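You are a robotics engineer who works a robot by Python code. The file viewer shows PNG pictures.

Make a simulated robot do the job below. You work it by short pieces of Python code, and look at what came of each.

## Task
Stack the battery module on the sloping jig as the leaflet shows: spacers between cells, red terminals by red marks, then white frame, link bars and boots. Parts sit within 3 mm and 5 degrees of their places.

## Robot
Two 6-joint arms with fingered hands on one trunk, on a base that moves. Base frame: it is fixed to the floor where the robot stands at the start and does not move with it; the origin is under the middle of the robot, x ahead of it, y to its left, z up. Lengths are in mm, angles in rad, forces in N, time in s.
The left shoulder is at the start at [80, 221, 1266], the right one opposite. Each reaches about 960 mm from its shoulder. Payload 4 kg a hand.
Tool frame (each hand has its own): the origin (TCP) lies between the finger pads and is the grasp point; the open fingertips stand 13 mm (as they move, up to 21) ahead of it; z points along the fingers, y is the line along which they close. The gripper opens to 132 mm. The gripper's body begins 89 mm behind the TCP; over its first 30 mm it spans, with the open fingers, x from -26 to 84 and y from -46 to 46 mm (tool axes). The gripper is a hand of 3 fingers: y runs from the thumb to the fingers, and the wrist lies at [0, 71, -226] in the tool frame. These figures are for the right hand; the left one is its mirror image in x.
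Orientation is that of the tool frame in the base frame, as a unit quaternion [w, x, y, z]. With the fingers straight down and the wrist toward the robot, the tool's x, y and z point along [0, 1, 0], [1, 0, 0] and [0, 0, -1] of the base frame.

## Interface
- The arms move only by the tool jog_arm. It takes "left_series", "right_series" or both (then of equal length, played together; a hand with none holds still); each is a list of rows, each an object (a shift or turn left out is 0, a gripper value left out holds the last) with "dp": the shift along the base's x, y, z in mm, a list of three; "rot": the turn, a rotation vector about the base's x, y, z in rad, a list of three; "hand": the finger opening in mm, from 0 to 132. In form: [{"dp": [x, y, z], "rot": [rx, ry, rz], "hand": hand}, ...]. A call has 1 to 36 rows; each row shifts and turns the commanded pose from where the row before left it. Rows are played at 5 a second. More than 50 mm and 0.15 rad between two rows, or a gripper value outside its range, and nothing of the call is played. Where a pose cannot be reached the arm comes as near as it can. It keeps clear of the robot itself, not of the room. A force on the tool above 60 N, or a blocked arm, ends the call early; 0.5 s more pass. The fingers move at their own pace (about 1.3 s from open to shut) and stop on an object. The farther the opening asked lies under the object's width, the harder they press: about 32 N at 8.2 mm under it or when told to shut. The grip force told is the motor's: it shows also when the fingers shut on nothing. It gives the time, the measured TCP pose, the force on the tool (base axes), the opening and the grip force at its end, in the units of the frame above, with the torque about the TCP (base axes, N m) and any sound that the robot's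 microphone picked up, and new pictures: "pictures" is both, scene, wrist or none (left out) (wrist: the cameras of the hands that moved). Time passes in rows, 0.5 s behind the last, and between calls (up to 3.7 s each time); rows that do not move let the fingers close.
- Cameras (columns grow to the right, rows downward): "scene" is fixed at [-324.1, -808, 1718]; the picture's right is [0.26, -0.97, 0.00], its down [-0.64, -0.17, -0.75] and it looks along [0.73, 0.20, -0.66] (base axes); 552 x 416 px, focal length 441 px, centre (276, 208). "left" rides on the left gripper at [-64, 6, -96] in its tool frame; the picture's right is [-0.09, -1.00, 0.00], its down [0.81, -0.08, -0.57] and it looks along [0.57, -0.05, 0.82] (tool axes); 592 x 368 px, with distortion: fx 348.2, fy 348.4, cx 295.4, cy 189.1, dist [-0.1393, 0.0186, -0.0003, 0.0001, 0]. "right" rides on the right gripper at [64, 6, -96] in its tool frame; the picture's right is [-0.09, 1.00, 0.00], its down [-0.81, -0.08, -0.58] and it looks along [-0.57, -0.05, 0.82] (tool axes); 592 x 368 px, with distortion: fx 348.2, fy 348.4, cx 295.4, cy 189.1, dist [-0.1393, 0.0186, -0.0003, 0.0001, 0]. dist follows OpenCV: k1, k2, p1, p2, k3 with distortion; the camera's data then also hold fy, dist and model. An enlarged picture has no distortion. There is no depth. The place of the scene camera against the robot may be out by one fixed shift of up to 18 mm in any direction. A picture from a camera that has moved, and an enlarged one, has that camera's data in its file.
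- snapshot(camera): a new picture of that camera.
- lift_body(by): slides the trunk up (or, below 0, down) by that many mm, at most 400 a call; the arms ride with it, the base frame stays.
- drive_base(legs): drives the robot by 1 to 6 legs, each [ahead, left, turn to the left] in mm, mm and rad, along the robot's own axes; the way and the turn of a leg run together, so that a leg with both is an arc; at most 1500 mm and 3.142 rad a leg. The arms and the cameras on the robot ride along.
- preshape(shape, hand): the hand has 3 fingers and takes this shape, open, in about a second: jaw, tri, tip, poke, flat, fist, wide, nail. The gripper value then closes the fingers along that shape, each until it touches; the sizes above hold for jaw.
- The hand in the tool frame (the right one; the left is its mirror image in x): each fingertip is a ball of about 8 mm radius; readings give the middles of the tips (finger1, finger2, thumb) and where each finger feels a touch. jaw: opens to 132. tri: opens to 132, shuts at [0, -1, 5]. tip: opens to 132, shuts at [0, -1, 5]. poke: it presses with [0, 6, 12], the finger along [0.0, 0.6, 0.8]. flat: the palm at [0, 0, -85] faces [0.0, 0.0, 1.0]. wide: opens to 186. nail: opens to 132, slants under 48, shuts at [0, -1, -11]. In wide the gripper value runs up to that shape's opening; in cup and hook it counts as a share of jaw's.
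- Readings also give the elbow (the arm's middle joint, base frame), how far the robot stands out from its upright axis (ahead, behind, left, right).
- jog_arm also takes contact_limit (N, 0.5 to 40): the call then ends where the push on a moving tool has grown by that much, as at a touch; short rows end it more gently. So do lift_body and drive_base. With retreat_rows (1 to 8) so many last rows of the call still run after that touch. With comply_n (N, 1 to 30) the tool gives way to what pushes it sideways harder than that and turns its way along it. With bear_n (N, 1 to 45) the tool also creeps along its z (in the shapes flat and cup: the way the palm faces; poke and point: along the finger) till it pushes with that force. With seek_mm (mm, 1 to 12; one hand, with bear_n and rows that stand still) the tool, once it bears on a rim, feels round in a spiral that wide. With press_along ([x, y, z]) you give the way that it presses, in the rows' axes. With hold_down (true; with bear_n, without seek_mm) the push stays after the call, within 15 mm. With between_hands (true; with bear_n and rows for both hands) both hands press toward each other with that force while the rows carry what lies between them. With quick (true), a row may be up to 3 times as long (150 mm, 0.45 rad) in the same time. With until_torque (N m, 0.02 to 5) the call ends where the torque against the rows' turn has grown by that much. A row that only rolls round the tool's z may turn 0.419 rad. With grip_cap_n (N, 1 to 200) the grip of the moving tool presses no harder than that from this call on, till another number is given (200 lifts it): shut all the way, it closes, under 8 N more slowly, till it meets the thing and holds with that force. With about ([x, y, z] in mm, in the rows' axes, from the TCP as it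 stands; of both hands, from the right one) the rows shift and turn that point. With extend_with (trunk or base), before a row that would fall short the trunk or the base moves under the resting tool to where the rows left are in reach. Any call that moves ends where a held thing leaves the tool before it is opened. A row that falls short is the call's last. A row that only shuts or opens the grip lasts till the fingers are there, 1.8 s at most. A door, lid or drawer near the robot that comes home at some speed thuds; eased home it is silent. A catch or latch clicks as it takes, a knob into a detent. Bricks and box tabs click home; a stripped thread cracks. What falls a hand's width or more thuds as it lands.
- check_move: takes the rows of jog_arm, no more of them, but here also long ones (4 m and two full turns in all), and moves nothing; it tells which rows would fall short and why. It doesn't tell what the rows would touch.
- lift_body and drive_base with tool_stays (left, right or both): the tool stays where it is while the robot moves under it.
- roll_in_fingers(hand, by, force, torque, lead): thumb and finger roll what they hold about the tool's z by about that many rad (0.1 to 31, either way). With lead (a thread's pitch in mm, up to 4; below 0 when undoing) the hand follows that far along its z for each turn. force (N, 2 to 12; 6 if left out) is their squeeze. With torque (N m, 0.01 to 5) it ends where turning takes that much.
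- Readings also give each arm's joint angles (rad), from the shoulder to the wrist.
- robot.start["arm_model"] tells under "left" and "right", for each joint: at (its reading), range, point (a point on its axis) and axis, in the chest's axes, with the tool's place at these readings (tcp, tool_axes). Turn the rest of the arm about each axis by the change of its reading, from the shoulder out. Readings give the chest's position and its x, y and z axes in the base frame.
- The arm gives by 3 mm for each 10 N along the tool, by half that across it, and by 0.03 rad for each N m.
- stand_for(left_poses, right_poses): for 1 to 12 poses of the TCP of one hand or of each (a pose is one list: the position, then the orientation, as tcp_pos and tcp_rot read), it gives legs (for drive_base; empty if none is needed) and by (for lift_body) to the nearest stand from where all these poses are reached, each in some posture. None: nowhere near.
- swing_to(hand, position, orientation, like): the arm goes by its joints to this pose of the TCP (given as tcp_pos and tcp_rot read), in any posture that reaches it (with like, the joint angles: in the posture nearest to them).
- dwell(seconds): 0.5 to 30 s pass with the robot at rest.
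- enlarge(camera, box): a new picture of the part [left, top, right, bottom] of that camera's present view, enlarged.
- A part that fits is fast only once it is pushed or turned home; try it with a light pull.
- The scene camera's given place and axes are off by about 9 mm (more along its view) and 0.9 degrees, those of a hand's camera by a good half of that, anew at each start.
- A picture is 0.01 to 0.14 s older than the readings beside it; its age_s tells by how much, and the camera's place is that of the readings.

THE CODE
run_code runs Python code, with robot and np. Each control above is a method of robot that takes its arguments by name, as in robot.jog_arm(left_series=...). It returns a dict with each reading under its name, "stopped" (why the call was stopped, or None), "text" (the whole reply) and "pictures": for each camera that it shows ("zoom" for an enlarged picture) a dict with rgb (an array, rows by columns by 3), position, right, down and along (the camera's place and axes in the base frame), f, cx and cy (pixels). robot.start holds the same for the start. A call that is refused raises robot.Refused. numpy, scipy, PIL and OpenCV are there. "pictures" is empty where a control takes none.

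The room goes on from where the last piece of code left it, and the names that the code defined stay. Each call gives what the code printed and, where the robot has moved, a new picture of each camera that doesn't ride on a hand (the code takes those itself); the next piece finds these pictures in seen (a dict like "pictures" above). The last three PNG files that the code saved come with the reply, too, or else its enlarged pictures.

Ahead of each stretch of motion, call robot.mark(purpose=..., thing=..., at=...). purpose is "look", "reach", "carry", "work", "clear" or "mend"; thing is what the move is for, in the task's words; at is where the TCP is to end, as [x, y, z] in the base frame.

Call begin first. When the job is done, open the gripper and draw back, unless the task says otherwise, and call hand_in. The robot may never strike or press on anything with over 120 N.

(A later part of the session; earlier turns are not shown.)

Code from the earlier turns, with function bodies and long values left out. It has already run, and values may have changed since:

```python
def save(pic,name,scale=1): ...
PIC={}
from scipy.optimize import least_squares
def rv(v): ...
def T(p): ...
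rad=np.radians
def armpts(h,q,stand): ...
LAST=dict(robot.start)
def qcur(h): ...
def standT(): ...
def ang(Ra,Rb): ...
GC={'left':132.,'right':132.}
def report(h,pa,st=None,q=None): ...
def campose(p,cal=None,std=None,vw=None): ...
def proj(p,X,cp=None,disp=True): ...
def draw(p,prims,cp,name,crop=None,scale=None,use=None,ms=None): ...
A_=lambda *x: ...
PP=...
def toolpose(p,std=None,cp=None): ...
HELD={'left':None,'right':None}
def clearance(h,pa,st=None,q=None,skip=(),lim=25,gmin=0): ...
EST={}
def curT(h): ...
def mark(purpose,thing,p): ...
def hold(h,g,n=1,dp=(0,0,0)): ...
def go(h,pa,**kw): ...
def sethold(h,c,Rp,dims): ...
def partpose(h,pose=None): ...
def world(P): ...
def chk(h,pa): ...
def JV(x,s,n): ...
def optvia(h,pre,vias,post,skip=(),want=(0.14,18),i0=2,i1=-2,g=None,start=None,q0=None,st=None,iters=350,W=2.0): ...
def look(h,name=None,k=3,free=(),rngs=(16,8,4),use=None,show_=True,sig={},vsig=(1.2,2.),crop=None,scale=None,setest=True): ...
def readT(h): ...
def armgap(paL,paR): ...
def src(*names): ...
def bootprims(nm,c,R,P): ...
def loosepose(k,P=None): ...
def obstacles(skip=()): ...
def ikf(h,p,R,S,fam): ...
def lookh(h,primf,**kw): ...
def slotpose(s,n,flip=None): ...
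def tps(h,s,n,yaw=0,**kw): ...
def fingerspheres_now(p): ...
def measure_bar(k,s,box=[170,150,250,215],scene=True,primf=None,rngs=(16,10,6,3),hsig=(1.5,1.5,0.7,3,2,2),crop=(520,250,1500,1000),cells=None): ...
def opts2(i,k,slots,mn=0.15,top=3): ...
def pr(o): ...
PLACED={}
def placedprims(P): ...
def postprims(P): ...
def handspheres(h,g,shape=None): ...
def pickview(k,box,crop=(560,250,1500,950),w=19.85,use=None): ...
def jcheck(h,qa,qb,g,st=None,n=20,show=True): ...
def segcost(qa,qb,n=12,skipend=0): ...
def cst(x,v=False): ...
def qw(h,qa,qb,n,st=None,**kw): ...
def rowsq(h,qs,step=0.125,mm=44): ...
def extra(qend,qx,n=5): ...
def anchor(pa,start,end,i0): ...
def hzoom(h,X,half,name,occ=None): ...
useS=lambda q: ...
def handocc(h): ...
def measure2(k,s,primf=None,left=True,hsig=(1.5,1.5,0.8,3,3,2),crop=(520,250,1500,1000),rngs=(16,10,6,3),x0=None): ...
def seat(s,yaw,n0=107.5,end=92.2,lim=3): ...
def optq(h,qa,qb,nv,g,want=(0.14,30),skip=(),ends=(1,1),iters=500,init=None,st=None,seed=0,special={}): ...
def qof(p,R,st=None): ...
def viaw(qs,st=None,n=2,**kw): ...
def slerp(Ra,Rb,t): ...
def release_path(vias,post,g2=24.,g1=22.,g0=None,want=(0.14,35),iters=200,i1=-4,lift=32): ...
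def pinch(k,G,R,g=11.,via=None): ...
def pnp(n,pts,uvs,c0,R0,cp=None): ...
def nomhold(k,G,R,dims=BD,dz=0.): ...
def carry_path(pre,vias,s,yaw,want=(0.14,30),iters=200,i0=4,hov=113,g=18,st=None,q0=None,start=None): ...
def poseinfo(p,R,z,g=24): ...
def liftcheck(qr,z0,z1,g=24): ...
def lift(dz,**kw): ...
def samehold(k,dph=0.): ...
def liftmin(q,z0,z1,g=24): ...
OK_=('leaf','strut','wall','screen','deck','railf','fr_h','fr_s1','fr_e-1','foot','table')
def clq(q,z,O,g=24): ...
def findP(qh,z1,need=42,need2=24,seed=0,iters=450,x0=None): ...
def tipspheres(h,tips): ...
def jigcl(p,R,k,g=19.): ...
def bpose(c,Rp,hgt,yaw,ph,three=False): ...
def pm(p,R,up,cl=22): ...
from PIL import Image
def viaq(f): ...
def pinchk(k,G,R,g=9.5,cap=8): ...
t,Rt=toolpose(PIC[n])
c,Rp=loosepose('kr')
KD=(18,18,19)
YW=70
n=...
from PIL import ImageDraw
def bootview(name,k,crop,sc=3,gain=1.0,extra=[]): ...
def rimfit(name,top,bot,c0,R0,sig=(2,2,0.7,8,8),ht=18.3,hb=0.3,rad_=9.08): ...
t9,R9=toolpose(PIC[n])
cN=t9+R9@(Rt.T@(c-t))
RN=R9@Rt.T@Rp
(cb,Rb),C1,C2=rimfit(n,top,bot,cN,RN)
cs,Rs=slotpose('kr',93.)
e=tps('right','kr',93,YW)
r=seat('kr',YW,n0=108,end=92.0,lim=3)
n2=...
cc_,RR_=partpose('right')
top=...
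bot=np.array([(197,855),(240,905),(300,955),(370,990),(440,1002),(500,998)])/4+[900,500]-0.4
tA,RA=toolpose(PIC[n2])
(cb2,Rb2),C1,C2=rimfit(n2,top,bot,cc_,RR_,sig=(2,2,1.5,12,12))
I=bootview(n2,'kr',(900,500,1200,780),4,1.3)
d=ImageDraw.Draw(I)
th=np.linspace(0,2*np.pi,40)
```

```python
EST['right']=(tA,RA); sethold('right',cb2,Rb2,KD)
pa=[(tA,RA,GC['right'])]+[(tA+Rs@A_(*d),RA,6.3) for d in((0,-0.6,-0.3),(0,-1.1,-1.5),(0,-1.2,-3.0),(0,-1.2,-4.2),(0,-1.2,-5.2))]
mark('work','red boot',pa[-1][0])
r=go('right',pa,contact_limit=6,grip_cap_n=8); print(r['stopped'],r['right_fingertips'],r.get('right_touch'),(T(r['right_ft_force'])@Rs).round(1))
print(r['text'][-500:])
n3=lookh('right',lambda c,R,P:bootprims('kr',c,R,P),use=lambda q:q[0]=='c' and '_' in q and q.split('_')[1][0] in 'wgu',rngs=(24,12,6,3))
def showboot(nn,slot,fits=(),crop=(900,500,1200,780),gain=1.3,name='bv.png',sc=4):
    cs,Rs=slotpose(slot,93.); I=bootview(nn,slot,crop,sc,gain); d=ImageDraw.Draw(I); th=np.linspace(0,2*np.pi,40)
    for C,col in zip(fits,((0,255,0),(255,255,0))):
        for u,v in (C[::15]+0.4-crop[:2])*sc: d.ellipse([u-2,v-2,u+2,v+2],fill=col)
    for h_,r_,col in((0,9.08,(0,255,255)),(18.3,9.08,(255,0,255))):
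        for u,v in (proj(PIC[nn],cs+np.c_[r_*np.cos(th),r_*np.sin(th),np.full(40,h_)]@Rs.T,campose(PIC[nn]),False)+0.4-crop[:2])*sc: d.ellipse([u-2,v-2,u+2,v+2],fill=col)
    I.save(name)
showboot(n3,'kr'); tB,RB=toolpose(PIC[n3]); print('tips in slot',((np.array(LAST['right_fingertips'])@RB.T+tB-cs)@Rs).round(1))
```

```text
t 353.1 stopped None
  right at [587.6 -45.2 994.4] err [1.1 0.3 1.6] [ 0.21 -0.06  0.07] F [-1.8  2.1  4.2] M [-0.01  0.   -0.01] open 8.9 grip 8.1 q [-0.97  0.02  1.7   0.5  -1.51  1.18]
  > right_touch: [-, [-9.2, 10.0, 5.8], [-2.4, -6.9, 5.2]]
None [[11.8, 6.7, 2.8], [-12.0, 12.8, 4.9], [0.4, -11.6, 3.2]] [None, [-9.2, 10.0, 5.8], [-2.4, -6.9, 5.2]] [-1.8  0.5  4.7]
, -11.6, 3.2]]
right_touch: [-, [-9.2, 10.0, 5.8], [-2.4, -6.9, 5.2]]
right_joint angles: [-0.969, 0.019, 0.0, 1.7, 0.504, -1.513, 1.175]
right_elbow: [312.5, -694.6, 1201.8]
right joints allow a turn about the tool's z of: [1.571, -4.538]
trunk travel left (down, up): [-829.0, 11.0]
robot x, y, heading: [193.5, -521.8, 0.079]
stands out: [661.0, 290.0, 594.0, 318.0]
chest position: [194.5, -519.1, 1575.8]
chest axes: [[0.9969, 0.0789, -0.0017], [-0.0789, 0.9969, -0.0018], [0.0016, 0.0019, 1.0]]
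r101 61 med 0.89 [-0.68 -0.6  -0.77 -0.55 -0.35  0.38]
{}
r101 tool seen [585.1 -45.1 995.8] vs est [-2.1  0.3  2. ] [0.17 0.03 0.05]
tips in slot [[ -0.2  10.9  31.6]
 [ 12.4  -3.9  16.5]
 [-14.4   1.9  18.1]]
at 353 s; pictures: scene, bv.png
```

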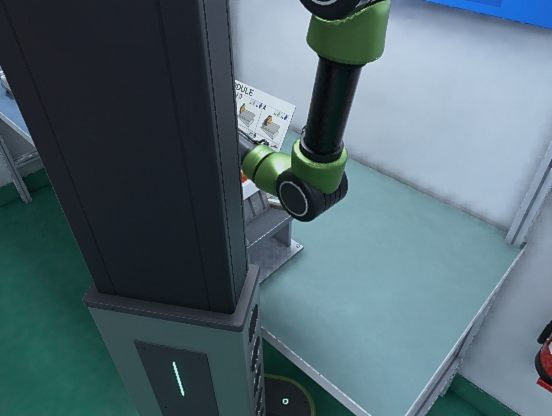

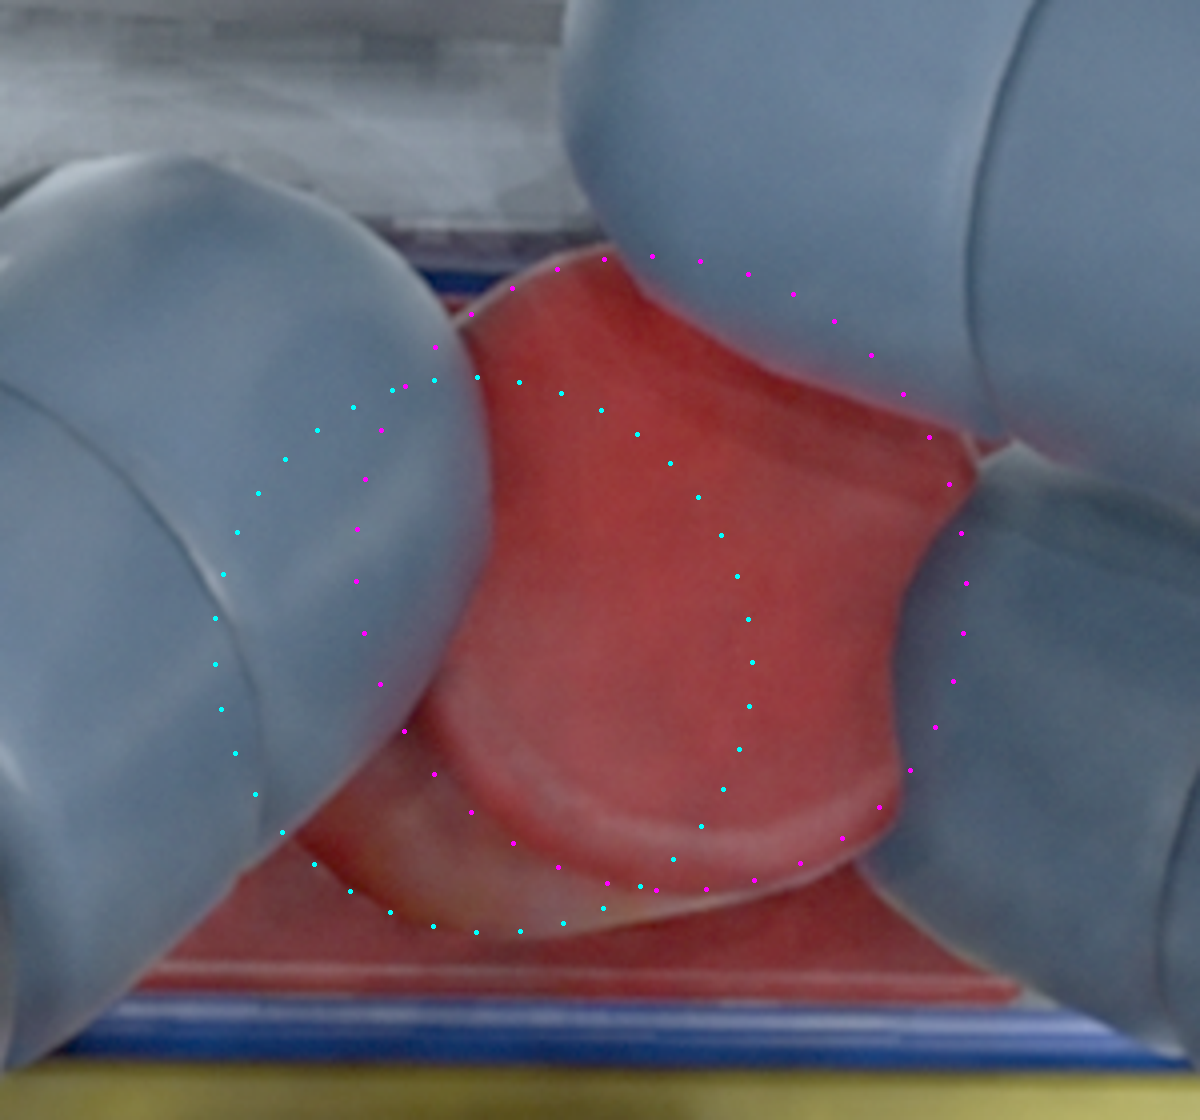

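```python
top=np.array([(460,322),(510,285),(560,258),(608,245),(962,435),(977,465),(895,828),(850,858),(790,884),(720,898),(650,890),(580,866),(520,825),(470,772),(425,700)])/4+[900,500]-0.4
bot=np.array([(297,838),(340,877),(400,915),(460,935),(520,940)])/4+[900,500]-0.4
(cb3,Rb3),C1,C2=rimfit(n3,top,bot,cs+Rs@A_(0,0,2),Rs,sig=(2,2,3,12,12))
print('off',((cb3-cs)@Rs).round(2),'axis',np.degrees(Rs.T@Rb3[:,2]).round(1)[:2])
print('tips in boot',((np.array(LAST['right_fingertips'])@RB.T+tB-cb3)@Rb3).round(1))
draw(PIC[n3],{**world(PP),**bootprims('kr',cb3,Rb3,PP)},campose(PIC[n3]),n3,(520,250,1500,1000),1.15)
print({k:round(float(v),2) for k,v in PP.items() if not k.startswith(('c1','c2','c3','c4','c5','c6','s1','s2','s3','s4','s5','b1','b2','b3','b4','b5'))})
```

```text
[-0.39 -0.32  1.6  -0.31  1.62] [ 1.9  0.8  0.7  0.1 -1.6 -1.1  0.5  0.4  0.6  1.4  0.9  0.6 -0.4 -1.4 -1.9 -0.9 -1.  -0.3  0.3  0.7]
off [-0.81 -0.4   3.6 ] axis [1.6 0.3]
tips in boot [[ -0.2  11.2  28.1]
 [ 12.8  -3.5  13.2]
 [-14.    2.3  14.1]]
{'zt': 842.92, 'j_a': 640.69, 'j_b': -60.77, 'j_z': 876.99, 'j_yaw': 0.19, 'j_slope': 20.91, 'd_s0': -17.23, 'd_s1': 289.1, 'd_w': 94.49, 'd_t': 14.18, 'st_t': 17.28, 'st_h': 54.55, 'st_w': 59.13, 'r_in': 78.38, 'r_h': 17.55, 'r_s0': 5.47, 'r_s1': 284.87, 'm_s0': 27.89, 'pitch': 30.15, 'm_l': 21.82, 'jb_b': -125.42, 'jb_t': 8.91, 'jb_w': 99.59, 'jb_l': 159.18, 'c_l': 146.28, 'c_t': 26.1, 'c_h': 90.02, 't_x': 51.97, 't_l': 38.22, 't_w': 23.13, 't_h': 1.71, 'w_x': 51.95, 'w_r': 6.89, 'w_h': 3.06, 'e_t': 12.83, 'e_l': 146.87, 'e_h': 89.55, 's_t': 2.82, 's_l': 147.19, 's_h': 90.08, 'rk_z': 6.22, 'f_a': 956.25, 'f_b': -473.13, 'f_yaw': -5.87, 'f_w': 164.31, 'f_l': 222.78, 'f_h': 30.11, 'f_t': 7.13, 'f_te': 18.13, 'h_w': 15.7, 'h_l': 216.23, 'h_h': 18.9, 'e1_a': 620.44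, 'e1_b': 83.89, 'e1_yaw': 0.13, 'e1_tilt': 0.17, 'e2_a': 619.86, 'e2_b': 323.43, 'e2_yaw': 0.22, 'e2_tilt': 0.19, 'r_out': 88.56, 'r_inb': 74.41, 'hx': 0.0, 'hy': 0.0, 'hz': 0.0, 'hrx': 0.0, 'hry': 0.0, 'hrz': 0.0, 'e1_x': -0.2, 'e1_s': 6.95, 'e1_n': 0.0, 'e1_rx': 0.0, 'e1_ry': 0.0, 'e1_rz': 0.0, 'g_h': 0.89, 'gm_l': 4.77, 'gm_w': 10.22, 'gp_l': 11.68, 'gp_w': 2.12, 'gm_x': 27.96, 'gp_x': 23.04, 'kr_a': 1116.65, 'kr_b': -193.23, 'kk_a': 1080.97, 'kk_b': 72.21, 'b_l': 51.6, 'b_w': 19.52, 'b_t': 2.42, 'b_hr': 4.29, 'b_hp': 15.06, 'b_gl': 11.51, 'b_gw': 19.8, 'b_gh': 12.58, 'k_r': 9.08, 'k_h': 19.09, 'e2_x': 0.5, 'e2_s': 197.3, 'e2_n': 0.0, 'e2_rx': 0.0, 'e2_ry': 0.0, 'e2_rz': 0.0, 'f_lt': 5.54, 'f_tw': 7.53, 'fr_x': 0.47, 'fr_s': 99.71, 'fr_n': 66.34, 'fr_rx': 0.29, 'fr_ry': -0.01, 'fr_rz': -0.11, 'u_h': 104.58, 'u_r': 1.68, 'po_a': 1152.0, 'po_b': -744.0, 'po_w': 40.0}
at 353 s; pictures: r101.png
```

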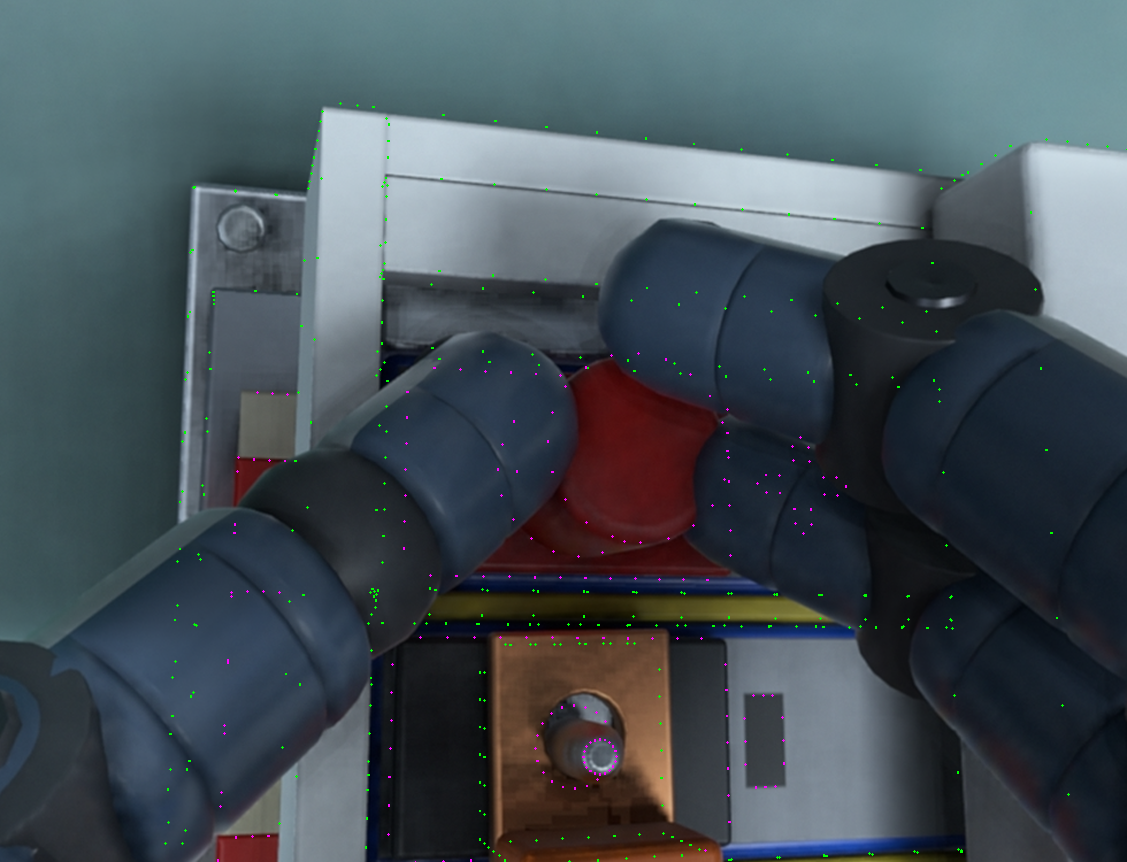

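```python
EST['right']=(tB,RB); rd0=readT('right')[0].copy()
pa=[(tB,RB,GC['right'])]+[(tB+Rs@A_(*d),RB,GC['right']) for d in((-0.5,0.2,-0.8),(-0.8,0.4,-1.8),(-0.8,0.4,-2.8),(-0.8,0.4,-3.6),(-0.8,0.4,-3.6),(-0.8,0.4,-3.6))]
mark('work','red boot',pa[-1][0])
r=go('right',pa,contact_limit=9); print(r['stopped'],r['right_fingertips'],r.get('right_touch'),(T(r['right_ft_force'])@Rs).round(1),(T(r.get('right_mean force',[0,0,0]))@Rs).round(1))
print('moved',((readT('right')[0]-rd0)@Rs).round(2)); print([l for l in r['text'].split('\n') if any(w in l for w in('sound','click','heard','microphone'))])
n4=lookh('right',lambda c,R,P:bootprims('kr',c,R,P),use=lambda q:q[0]=='c' and '_' in q and q.split('_')[1][0] in 'wgu',rngs=(24,12,6,3))
showboot(n4,'kr'); tC,RC=toolpose(PIC[n4]); print('tips in slot',((np.array(LAST['right_fingertips'])@RC.T+tC-cs)@Rs).round(1))
```

```text
t 354.4 stopped None
  right at [585.2 -45.6 992.2] err [ 0.9  0.4 -0.1] [ 0.15 -0.09 -0.14] F [-2.5  2.7  6.8] M [-0.03 -0.05  0.  ] open 9.8 grip 8.0 q [-0.97  0.02  1.7   0.5  -1.51  1.18]
  > left_mean force: [-0.16, 0.32, -0.05]
  > right_mean force: [-0.33, 2.65, 7.61]
  > right_touch: [-, [-10.1, 11.3, 5.2], [-2.5, -6.6, 4.4]]
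None [[11.8, 6.7, 2.8], [-11.7, 14.1, 5.0], [0.7, -11.2, 3.1]] [None, [-10.1, 11.3, 5.2], [-2.5, -6.6, 4.4]] [-2.5  0.1  7.3] [-1.5 -0.7  7.9]
moved [-2.41  0.46 -2.18]
[]
r102 55 med 0.68 [-0.95  0.61 -0.8  -0.89 -0.45  0.51]
{}
r102 tool seen [584.7 -45.2 994. ] vs est [-0.1  0.6  1.7] [-0.01 -0.12 -0.08]
tips in slot [[ -0.6  11.5  29.9]
 [ 13.1  -3.   15.3]
 [-14.5   2.7  16.7]]
at 354 s; pictures: scene, bv.png
```

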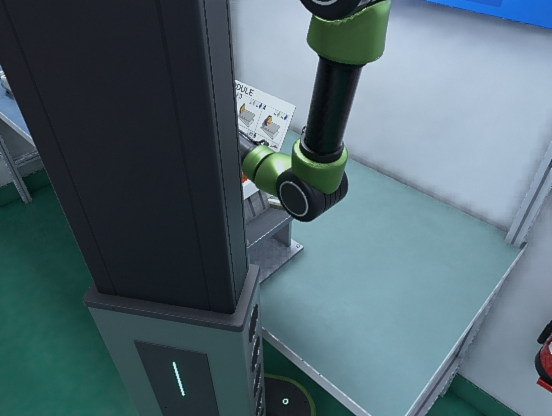

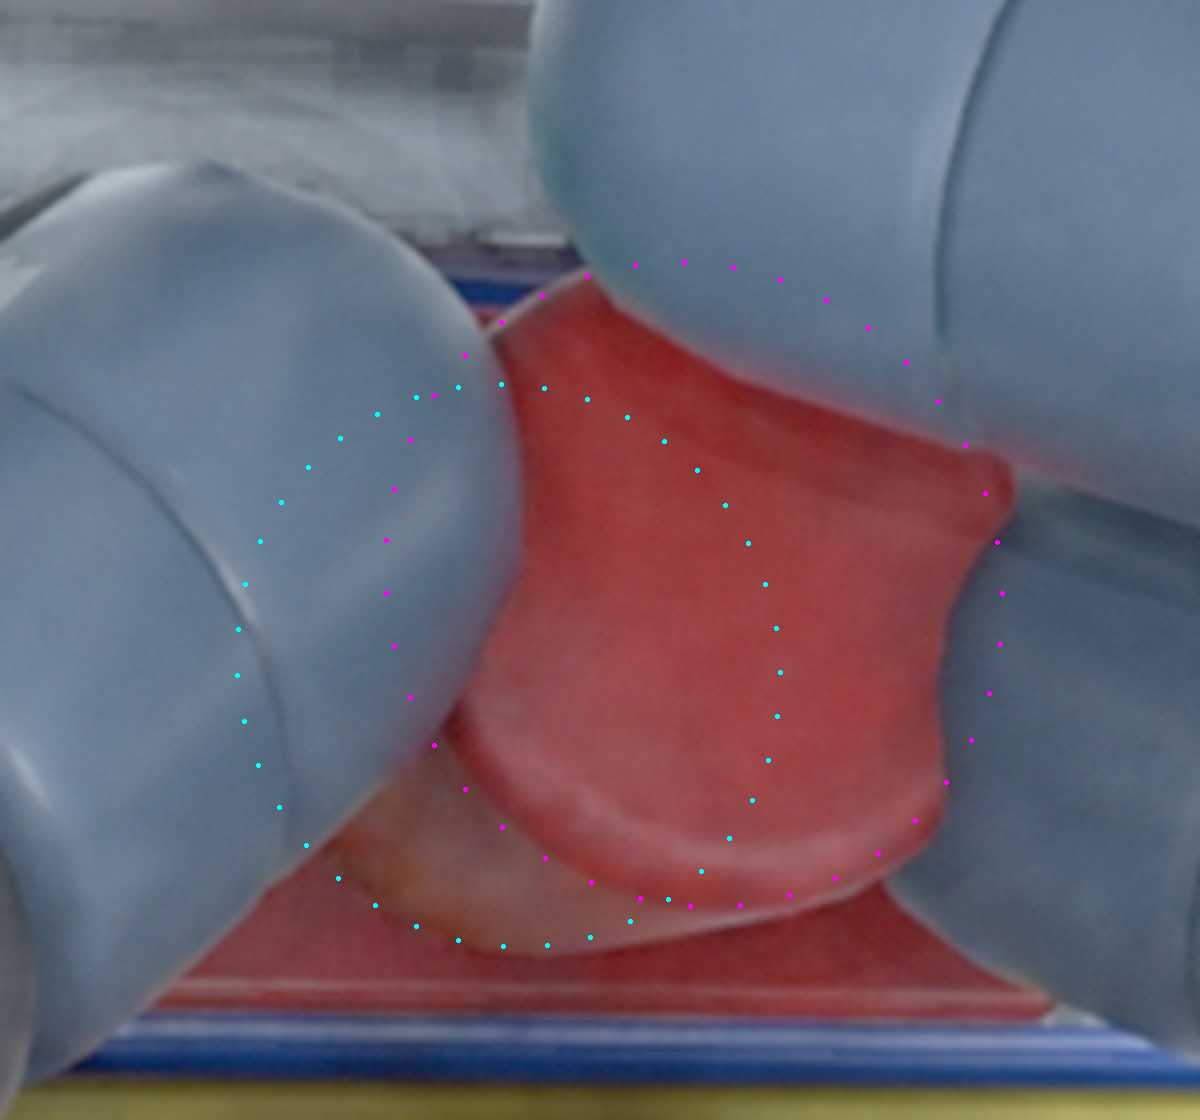

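```python
EST['right']=(tC,RC); HELD['right']=None; PLACED['kr']='kr'
g0=GC['right']
pa=[(tC,RC,g0),(tC+Rs@A_(0.2,0,2.6),RC,g0),(tC+Rs@A_(0.2,0,3.4),RC,21.),(tC+Rs@A_(0.2,0,3.8),RC,21.),(tC+Rs@A_(0.2,0,6),RC,21.),(tC+Rs@A_(0.2,0,14),RC,21.),(tC+Rs@A_(0,0,28),RC,26.),(tC+Rs@A_(0,0,42),RC,26.)]
mark('clear','red boot',pa[-1][0])
r=go('right',pa); print(r['stopped'],r['right_fingertips'],r.get('right_touch'))
n5=look('right',use=lambda q:q[0]=='c' and '_' in q and q.split('_')[1][0] in 'wgu',rngs=(24,12,6,3),show_=False)
draw(PIC[n5],world(PP),campose(PIC[n5]),n5,(520,250,1500,1000),1.15)
uv=proj(PIC[n5],cs+Rs@A_(0,0,10),campose(PIC[n5]),False)[0].astype(int); cr=(uv[0]-120,uv[1]-110,uv[0]+120,uv[1]+110); print(cr)
showboot(n5,'kr',crop=cr,sc=5)
```

```text
t 357.5 stopped None
  right at [ 587.5  -30.9 1027.8] err [ 2.8 -0.8 -5.4] [-0.04  0.12 -0.06] F [-0.1  0.3 -0.4] M [ 0.03 -0.01  0.02] open 26.4 grip 0.1 q [-0.97  0.07  1.75  0.5  -1.59  1.22]
None [[12.3, 21.0, 4.7], [-12.2, 21.3, 4.4], [0.3, -22.4, 4.6]] None
r103 102 med 0.67 [-0.69 -1.35  0.03 -0.73  0.07  0.75]
{}
r103 tool seen [ 586.1  -31.  1029.7] vs est [-1.4 -0.1  1.8] [-0.2   0.   -0.02]
(np.int64(847), np.int64(579), np.int64(1087), np.int64(799))
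at 358 s; pictures: scene, r103.png, bv.png
```

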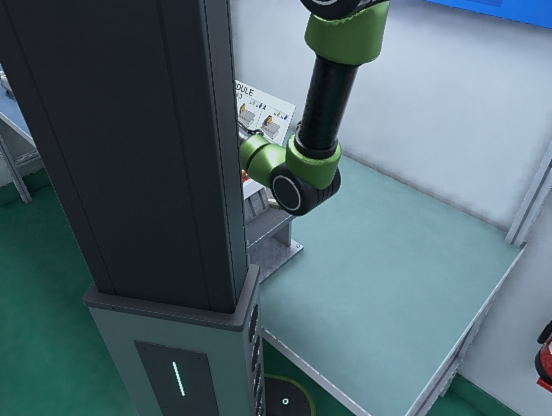

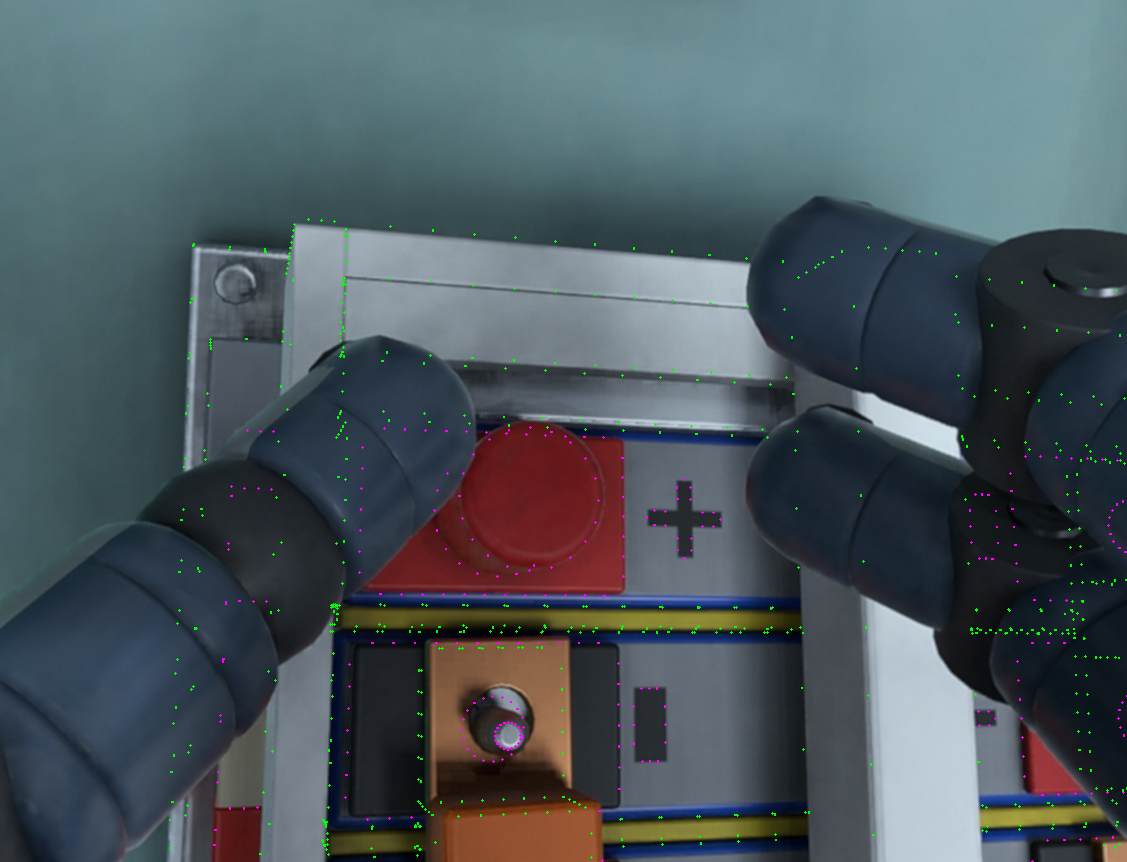

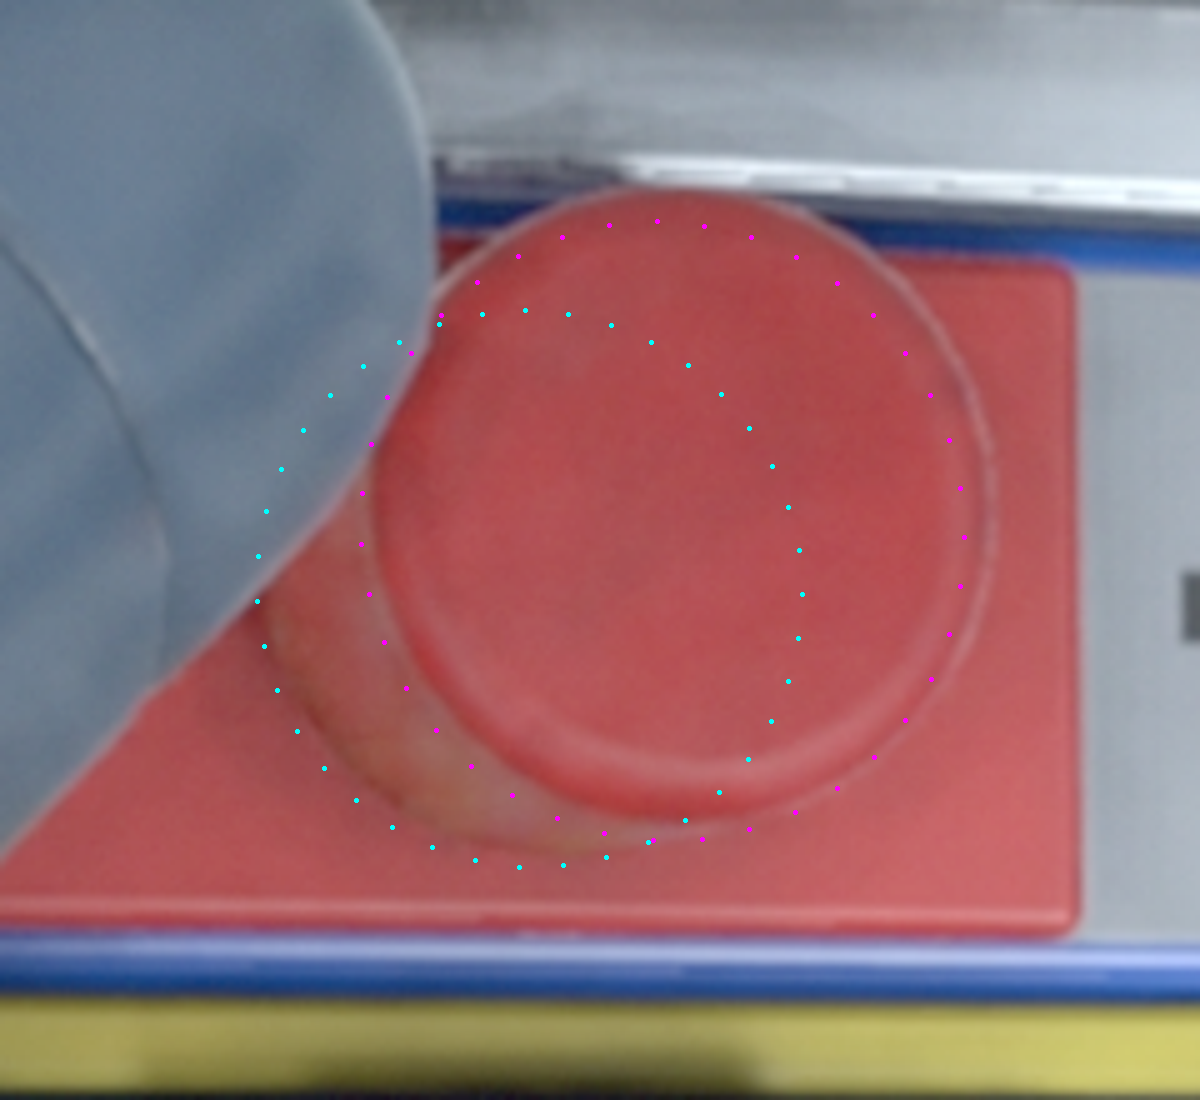

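```python
c,Rp=loosepose('kk')
for z in (1310,1335,1360,1385,1420):
  for ph in (40,45,50,55):
    for yaw in range(320,380,10):
        G,R=bpose(c,Rp,13.5,yaw,ph); a=poseinfo(G,R,z)
        if not a or a[1]<0.12: continue
        b=poseinfo(G+A_(0,0,35),R,z)
        if b and b[1]>0.12 and min([v[0] for v in a[2].values()]+[v[0] for v in b[2].values()]+[99])>14: print('pick',z,ph,yaw,a,b[1],b[2])
z=1575.7
for ph in (45,50,55):
    for yaw in range(-40,40,10):
        cs,Rs=slotpose('kk',93.); G,R=bpose(cs,Rs,14,yaw,ph); a=poseinfo(G,R,z); b=poseinfo(G+JV(0,0,35),R,z)
        if a and b and a[1]>0.1 and b[1]>0.08: print('   place',ph,yaw,a,b[1],round(jigcl(G,R,'kk',12),1),round(jigcl(G,R,'kk',21),1))
```

```text
pick 1310 50 340 ([-0.16, 0.84, 0.67, 0.81, -1.41, 0.32], 0.22, {'leaf': (24, 52), 'strut': (23, 45), 'wall': (50, 54), 'railf': (58, 48)}, 56) 0.31 {'leaf': (16, 52), 'strut': (23, 45), 'wall': (50, 54), 'deck': (58, 48), 'railf': (51, 48)}
pick 1310 55 340 ([-0.15, 0.78, 0.73, 0.86, -1.38, 0.26], 0.26, {'leaf': (34, 52), 'strut': (21, 45), 'wall': (55, 54), 'deck': (47, 48), 'railf': (41, 48)}, 47) 0.34 {'leaf': (26, 52), 'strut': (21, 45), 'wall': (55, 54), 'deck': (41, 48), 'railf': (35, 48)}
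pick 1335 55 340 ([-0.15, 0.82, 0.6, 0.88, -1.31, 0.18], 0.18, {'leaf': (30, 52), 'strut': (21, 45), 'wall': (55, 54)}, 47) 0.29 {'leaf': (23, 52), 'strut': (21, 45), 'wall': (55, 54), 'railf': (56, 48)}
   place 45 -40 ([-1.21, -0.29, 2.15, 0.12, -1.45, 1.89], 0.4, {'fr_h': (16, 19)}, 263) 0.36 4.3 3.4
   place 45 -30 ([-1.12, -0.32, 2.18, 0.27, -1.49, 1.66], 0.37, {'fr_h': (12, 19)}, 267) 0.34 5.0 2.9
   place 45 -20 ([-1.01, -0.33, 2.18, 0.42, -1.57, 1.44], 0.36, {'fr_h': (9, 19)}, 269) 0.33 4.7 2.4
   place 45 -10 ([-0.91, -0.31, 2.17, 0.54, -1.68, 1.23], 0.33, {'fr_h': (7, 19)}, 271) 0.24 4.6 1.9
   place 45 0 ([-0.82, -0.29, 2.14, 0.64, -1.81, 1.04], 0.2, {'fr_h': (5, 19)}, 272) 0.12 4.7 1.2
   place 50 -40 ([-1.26, -0.33, 2.16, 0.04, -1.37, 1.89], 0.36, {'fr_h': (16, 19)}, 258) 0.35 4.3 2.8
   place 50 -30 ([-1.16, -0.37, 2.19, 0.22, -1.39, 1.64], 0.32, {'fr_h': (12, 19)}, 262) 0.32 4.7 2.8
   place 50 -20 ([-1.04, -0.38, 2.2, 0.39, -1.46, 1.39], 0.31, {'fr_h': (9, 20)}, 265) 0.3 4.4 2.3
   place 50 -10 ([-0.92, -0.37, 2.19, 0.53, -1.58, 1.16], 0.32, {'fr_h': (6, 20)}, 266) 0.31 4.3 2.1
   place 50 0 ([-0.81, -0.34, 2.16, 0.64, -1.72, 0.96], 0.29, {'fr_h': (5, 20)}, 267) 0.2 4.4 1.3
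   place 55 -40 ([-1.32, -0.37, 2.16, -0.04, -1.28, 1.91], 0.32, {'fr_h': (17, 19)}, 252) 0.35 4.2 2.2
   place 55 -30 ([-1.2, -0.41, 2.2, 0.16, -1.28, 1.64], 0.28, {'fr_h': (13, 20)}, 256) 0.31 4.1 2.4
   place 55 -20 ([-1.06, -0.44, 2.21, 0.36, -1.34, 1.35], 0.25, {'fr_h': (9, 20)}, 259) 0.29 4.2 2.3
   place 55 -10 ([-0.92, -0.43, 2.21, 0.53, -1.47, 1.09], 0.26, {'fr_h': (6, 20)}, 261) 0.3 4.1 2.0
   place 55 0 ([-0.79, -0.4, 2.18, 0.66, -1.63, 0.87], 0.29, {'fr_h': (4, 20)}, 262) 0.3 4.2 1.4
   place 55 10 ([-0.69, -0.34, 2.13, 0.75, -1.8, 0.7], 0.2, {'fr_h': (3, 20)}, 262) 0.13 4.1 1.1
at 358 s; pictures: none, as the robot has not moved
```

```python
best=[]
for z in (1315,1325,1335):
  for ph in (52,55,58):
    for yaw in (334,337,340,343,346):
        G,R=bpose(c,Rp,13.5,yaw,ph); a=poseinfo(G,R,z)
        if not a or a[1]<0.14: continue
        b=poseinfo(G+A_(0,0,32),R,z)
        if b and b[1]>0.12: best.append((min([v[0] for v in a[2].values()]+[v[0] for v in b[2].values()]),z,ph,yaw,a[1],a[2],b[2]))
for x in sorted(best,key=lambda x:-x[0])[:8]: print(x)
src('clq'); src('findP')
```

```text
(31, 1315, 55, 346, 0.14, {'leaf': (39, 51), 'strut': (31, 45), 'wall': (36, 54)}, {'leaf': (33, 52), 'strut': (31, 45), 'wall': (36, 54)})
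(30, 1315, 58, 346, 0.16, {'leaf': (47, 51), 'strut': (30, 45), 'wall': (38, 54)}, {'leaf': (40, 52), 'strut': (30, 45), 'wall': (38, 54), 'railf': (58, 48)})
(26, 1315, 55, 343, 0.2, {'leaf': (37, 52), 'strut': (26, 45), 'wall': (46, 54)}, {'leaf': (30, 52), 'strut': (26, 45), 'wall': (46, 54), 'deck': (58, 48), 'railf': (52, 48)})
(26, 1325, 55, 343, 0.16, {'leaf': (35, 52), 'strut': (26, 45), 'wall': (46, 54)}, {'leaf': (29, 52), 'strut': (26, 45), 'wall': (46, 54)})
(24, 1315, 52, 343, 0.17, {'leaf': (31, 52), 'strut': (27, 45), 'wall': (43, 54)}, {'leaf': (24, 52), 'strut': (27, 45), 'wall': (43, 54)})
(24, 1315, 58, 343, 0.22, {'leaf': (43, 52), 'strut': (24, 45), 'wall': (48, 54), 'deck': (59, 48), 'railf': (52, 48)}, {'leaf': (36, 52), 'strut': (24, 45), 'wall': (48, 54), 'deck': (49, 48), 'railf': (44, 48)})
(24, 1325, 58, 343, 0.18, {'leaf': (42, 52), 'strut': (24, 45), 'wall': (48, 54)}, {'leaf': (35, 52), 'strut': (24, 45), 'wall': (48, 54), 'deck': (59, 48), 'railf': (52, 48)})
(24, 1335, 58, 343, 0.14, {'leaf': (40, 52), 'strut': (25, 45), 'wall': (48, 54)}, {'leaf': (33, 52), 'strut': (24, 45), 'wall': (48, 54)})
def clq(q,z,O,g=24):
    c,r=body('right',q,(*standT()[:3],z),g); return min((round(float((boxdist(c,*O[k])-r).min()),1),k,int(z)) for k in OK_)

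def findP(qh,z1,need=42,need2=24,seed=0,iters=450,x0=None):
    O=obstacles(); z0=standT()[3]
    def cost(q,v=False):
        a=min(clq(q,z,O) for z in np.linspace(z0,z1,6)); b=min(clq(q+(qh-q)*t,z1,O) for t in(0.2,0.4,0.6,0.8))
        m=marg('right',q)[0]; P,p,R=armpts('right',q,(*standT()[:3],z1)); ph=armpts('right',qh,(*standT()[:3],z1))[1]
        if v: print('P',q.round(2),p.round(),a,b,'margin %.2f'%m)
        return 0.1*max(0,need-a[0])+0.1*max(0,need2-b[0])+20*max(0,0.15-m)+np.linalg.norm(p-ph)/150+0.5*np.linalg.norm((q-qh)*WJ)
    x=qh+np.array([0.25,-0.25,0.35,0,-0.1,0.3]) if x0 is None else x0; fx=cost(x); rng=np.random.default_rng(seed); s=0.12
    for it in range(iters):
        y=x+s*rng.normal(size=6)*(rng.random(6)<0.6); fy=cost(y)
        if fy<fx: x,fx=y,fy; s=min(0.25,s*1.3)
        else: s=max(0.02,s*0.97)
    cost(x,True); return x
at 358 s; pictures: none, as the robot has not moved
```

```python
Z1=1318.; G,R=bpose(c,Rp,13.5,343,55); H=G+A_(0,0,32); S1=(*standT()[:3],Z1)
qh=ikf('right',H,R,S1,-1)[0][0]; print(G.round(1),qh.round(2),OK_)
Ps=[findP(qh,Z1,seed=s,x0=x0) for s,x0 in((0,None),(1,qh+np.array([0.2,-0.3,0.4,0,-0.1,0.0])),(2,qh+np.array([0.1,-0.1,0.3,0,0.3,0.0])))]
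print(qcur('right').round(2),EST['right'][0].round())
```

```text
[1079.    72.5  863.7] [-0.14  0.8   0.77  0.86 -1.46  0.26] ('leaf', 'strut', 'wall', 'screen', 'deck', 'railf', 'fr_h', 'fr_s1', 'fr_e-1', 'foot', 'table')
P [ 0.11  0.49  1.16  1.11 -1.59 -0.04] [1094.  -58.  907.] (35.4, 'deck', 1318) (30.5, 'wall', 1318) margin 0.42
P [ 0.11  0.5   1.1   1.28 -1.56  0.11] [1091.  -49.  911.] (35.2, 'deck', 1318) (30.8, 'wall', 1318) margin 0.45
P [-0.09  0.73  0.82  1.22 -1.27  0.6 ] [1103.   63.  908.] (40.4, 'wall', 1318) (28.3, 'strut', 1318) margin 0.31
[-0.97  0.07  1.74  0.5  -1.6   1.22] [ 586.  -31. 1030.]
at 358 s; pictures: none, as the robot has not moved
```

```python
O=obstacles(); 
for q in (qh,Ps[2]):
    print([clq(q,z,O) for z in np.linspace(1575.7,Z1,8)])
qP=Ps[2]; S=standT(); _,pP,RP=armpts('right',qP,S); print(pP.round(),np.degrees(ang(EST['right'][1],RP)))
p0,R0=EST['right']; P1=p0+JV(0,0,25)
vias=[dict(p=P1*(1-f)+pP*f+A_(0,-60,90)*np.sin(np.pi*f),R=slerp(R0,RP,f),v=45,w=0.14) for f in (0.3,0.6,0.85)]
pa=optvia('right',[dict(p=P1,R=R0,v=25)],vias,[dict(p=pP,R=RP,v=30,w=0.14)],want=(0.14,45),i0=2,i1=-1,iters=300,start=EST['right'],g=26)
report('right',pa); clearance('right',pa,lim=50); print(chk('right',pa),armgap(hold('left',30),pa)); print(' '.join(str(x[0].round()) for x in pa))
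liftcheck(qP,S[3],Z1,g=26); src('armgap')
```

```text
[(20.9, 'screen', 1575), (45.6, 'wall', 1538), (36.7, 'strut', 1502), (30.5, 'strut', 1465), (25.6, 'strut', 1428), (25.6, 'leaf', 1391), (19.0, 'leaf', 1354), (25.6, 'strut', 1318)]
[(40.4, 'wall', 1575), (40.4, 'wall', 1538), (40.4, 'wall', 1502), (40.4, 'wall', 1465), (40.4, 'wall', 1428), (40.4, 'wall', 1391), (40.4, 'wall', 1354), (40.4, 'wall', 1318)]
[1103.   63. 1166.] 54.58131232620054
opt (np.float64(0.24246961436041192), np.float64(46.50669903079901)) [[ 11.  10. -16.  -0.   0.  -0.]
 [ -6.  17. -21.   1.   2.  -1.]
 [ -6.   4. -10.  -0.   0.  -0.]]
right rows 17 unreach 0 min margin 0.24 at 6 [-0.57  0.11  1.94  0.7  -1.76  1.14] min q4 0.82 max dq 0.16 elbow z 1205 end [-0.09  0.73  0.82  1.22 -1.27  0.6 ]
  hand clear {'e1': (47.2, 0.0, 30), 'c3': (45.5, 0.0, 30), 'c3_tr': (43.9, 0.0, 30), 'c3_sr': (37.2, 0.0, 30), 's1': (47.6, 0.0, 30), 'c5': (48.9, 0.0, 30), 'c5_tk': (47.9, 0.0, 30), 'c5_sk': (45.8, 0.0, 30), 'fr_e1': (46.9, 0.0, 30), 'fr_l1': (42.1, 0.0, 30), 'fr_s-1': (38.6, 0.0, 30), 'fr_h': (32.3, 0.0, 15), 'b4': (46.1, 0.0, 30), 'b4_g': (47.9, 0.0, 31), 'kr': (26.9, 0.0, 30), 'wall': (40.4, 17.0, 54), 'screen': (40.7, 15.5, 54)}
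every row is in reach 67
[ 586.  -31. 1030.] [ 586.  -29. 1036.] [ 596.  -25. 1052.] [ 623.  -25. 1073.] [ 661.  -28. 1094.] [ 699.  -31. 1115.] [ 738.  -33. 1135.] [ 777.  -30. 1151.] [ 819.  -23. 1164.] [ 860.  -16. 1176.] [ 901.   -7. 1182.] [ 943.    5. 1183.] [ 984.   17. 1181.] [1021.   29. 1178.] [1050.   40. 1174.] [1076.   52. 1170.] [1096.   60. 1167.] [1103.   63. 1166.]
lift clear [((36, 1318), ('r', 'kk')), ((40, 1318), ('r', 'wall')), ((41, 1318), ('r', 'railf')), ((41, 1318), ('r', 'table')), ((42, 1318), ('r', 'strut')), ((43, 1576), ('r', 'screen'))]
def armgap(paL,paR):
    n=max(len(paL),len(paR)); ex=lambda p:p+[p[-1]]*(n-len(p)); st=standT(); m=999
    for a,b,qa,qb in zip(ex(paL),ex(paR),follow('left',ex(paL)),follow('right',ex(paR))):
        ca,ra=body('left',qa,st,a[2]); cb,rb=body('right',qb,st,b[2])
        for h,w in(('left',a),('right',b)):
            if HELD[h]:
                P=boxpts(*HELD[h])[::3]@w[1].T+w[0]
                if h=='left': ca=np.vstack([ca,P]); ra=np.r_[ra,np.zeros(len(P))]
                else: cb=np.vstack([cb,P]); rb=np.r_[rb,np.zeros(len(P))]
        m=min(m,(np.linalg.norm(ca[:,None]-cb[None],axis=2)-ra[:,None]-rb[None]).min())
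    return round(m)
at 358 s; pictures: scene
```

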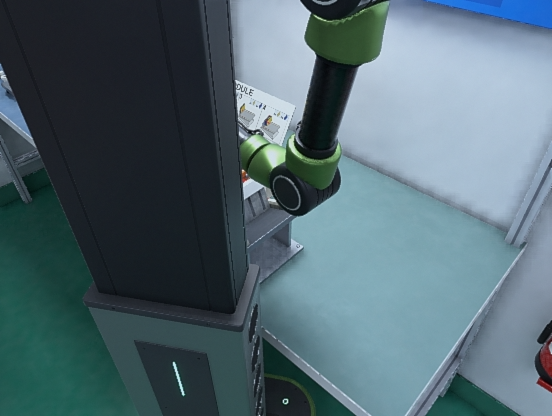

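```python
mark('reach','black boot',H)
r=go('right',pa); print(r['stopped'],qcur('right').round(2),standT()[3])
if not r['stopped']:
    liftcheck(qcur('right'),standT()[3],Z1,g=26)
    s=robot.snapshot(camera='right'); Image.fromarray(s['pictures']['right']['rgb']).resize((1184,736),Image.LANCZOS).save('rc.png')
    m=hzoom('left',slotpose('F2',100.)[0],150,'lzB'); save(PIC[m],'lzB.png',2)
```

```text
t 361.5 stopped None
  right at [1105.1   61.3 1163.8] err [ 2.4 -1.9 -2. ] [-0.25 -0.21  0.01] F [-0.1 -0.   0.3] M [-0.02  0.01  0.01] open 26.4 grip 0.1 q [-0.09  0.71  0.87  1.21 -1.27  0.61]
None [-0.09  0.71  0.87  1.21 -1.27  0.61] 1575.8
lift clear [((36, 1318), ('r', 'railf')), ((38, 1318), ('r', 'kk')), ((39, 1318), ('r', 'deck')), ((41, 1318), ('r', 'strut')), ((42, 1318), ('r', 'wall')), ((42, 1575), ('r', 'screen'))]
at 362 s; pictures: scene, rc.png, lzB.png
```

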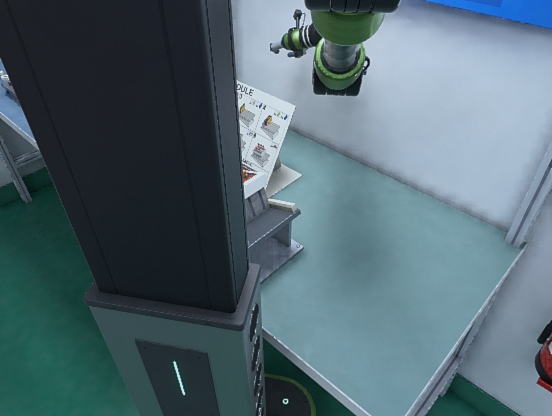

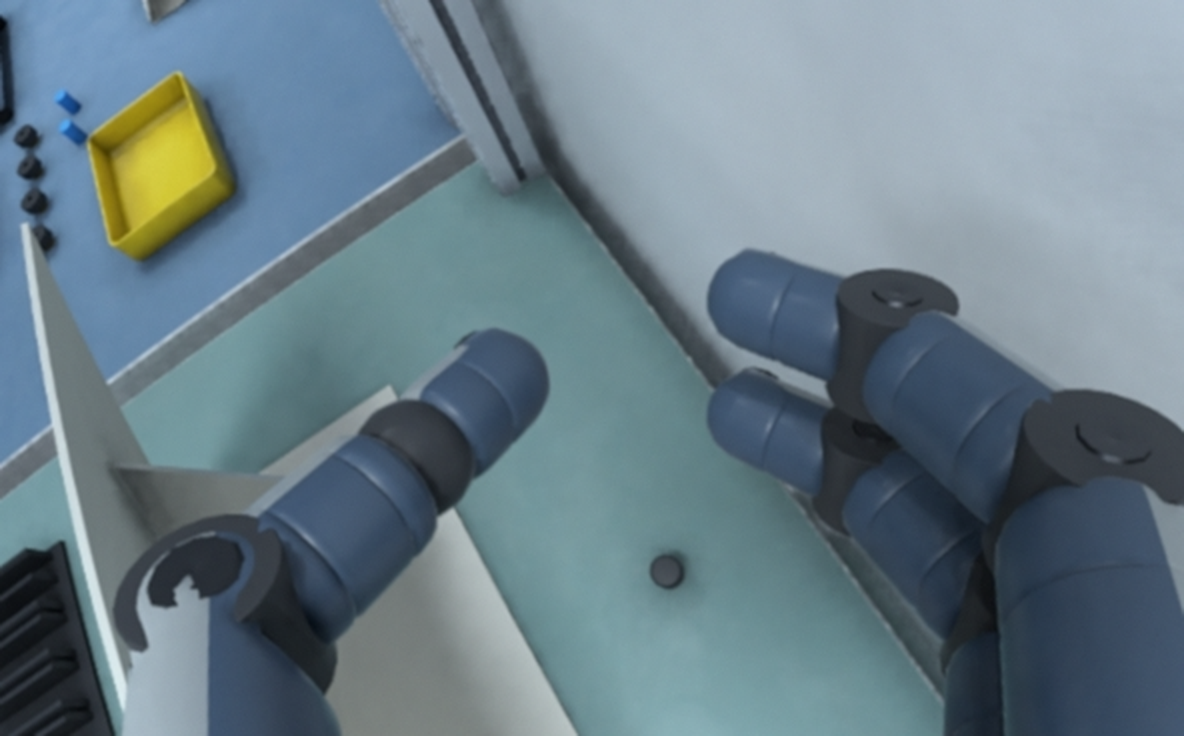

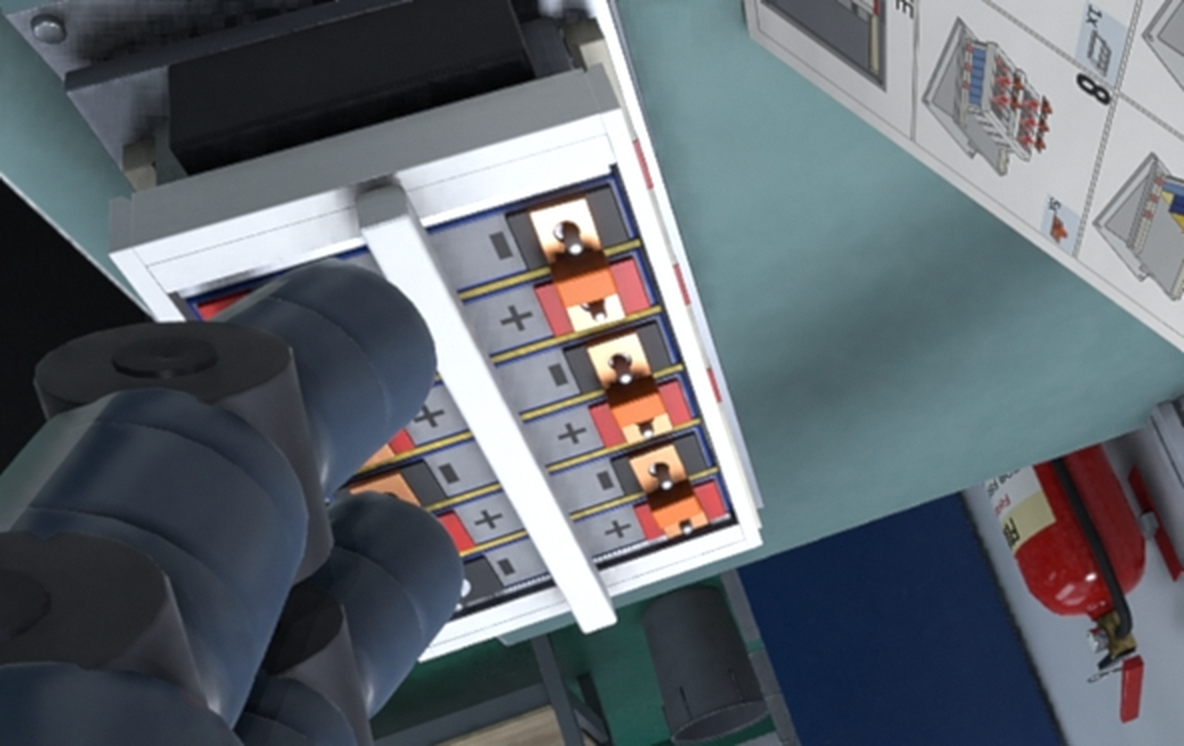

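```python
r=lift(Z1-standT()[3]); print(qcur('right').round(2))
if not r['stopped']:
    n=pickview('kk',None,crop=(560,300,1400,950))
    s=robot.snapshot(camera='left'); Image.fromarray(s['pictures']['left']['rgb']).resize((1184,736),Image.LANCZOS).save('lc.png')
```

```text
t 365.2 None [ 414.08 -369.89    0.56 1318.3 ]
left [733.3 226.9 968. ] vs [-0.6 -0.3  0.7] F [-1.   0.   0.4]
right [1104.5   61.9  905.8] vs [ 0.3 -0.2 -1. ] F [-0.1  0.4  0.4]
[-0.09  0.71  0.86  1.2  -1.27  0.62]
r104 27 med 0.45 [ 0.38  0.23  0.71 -0.08  0.33 -0.09]
{}
r104 tool seen [1102.7   62.4  906.8] vs est [-1.6  0.4  0.4] [-0.32 -0.26 -0.01]
tips [[41.2, -8.1, 69.0], [32.6, -18.6, 49.2], [8.6, 0.9, 63.7]]
at 365 s; pictures: scene, r104.png, lc.png
```

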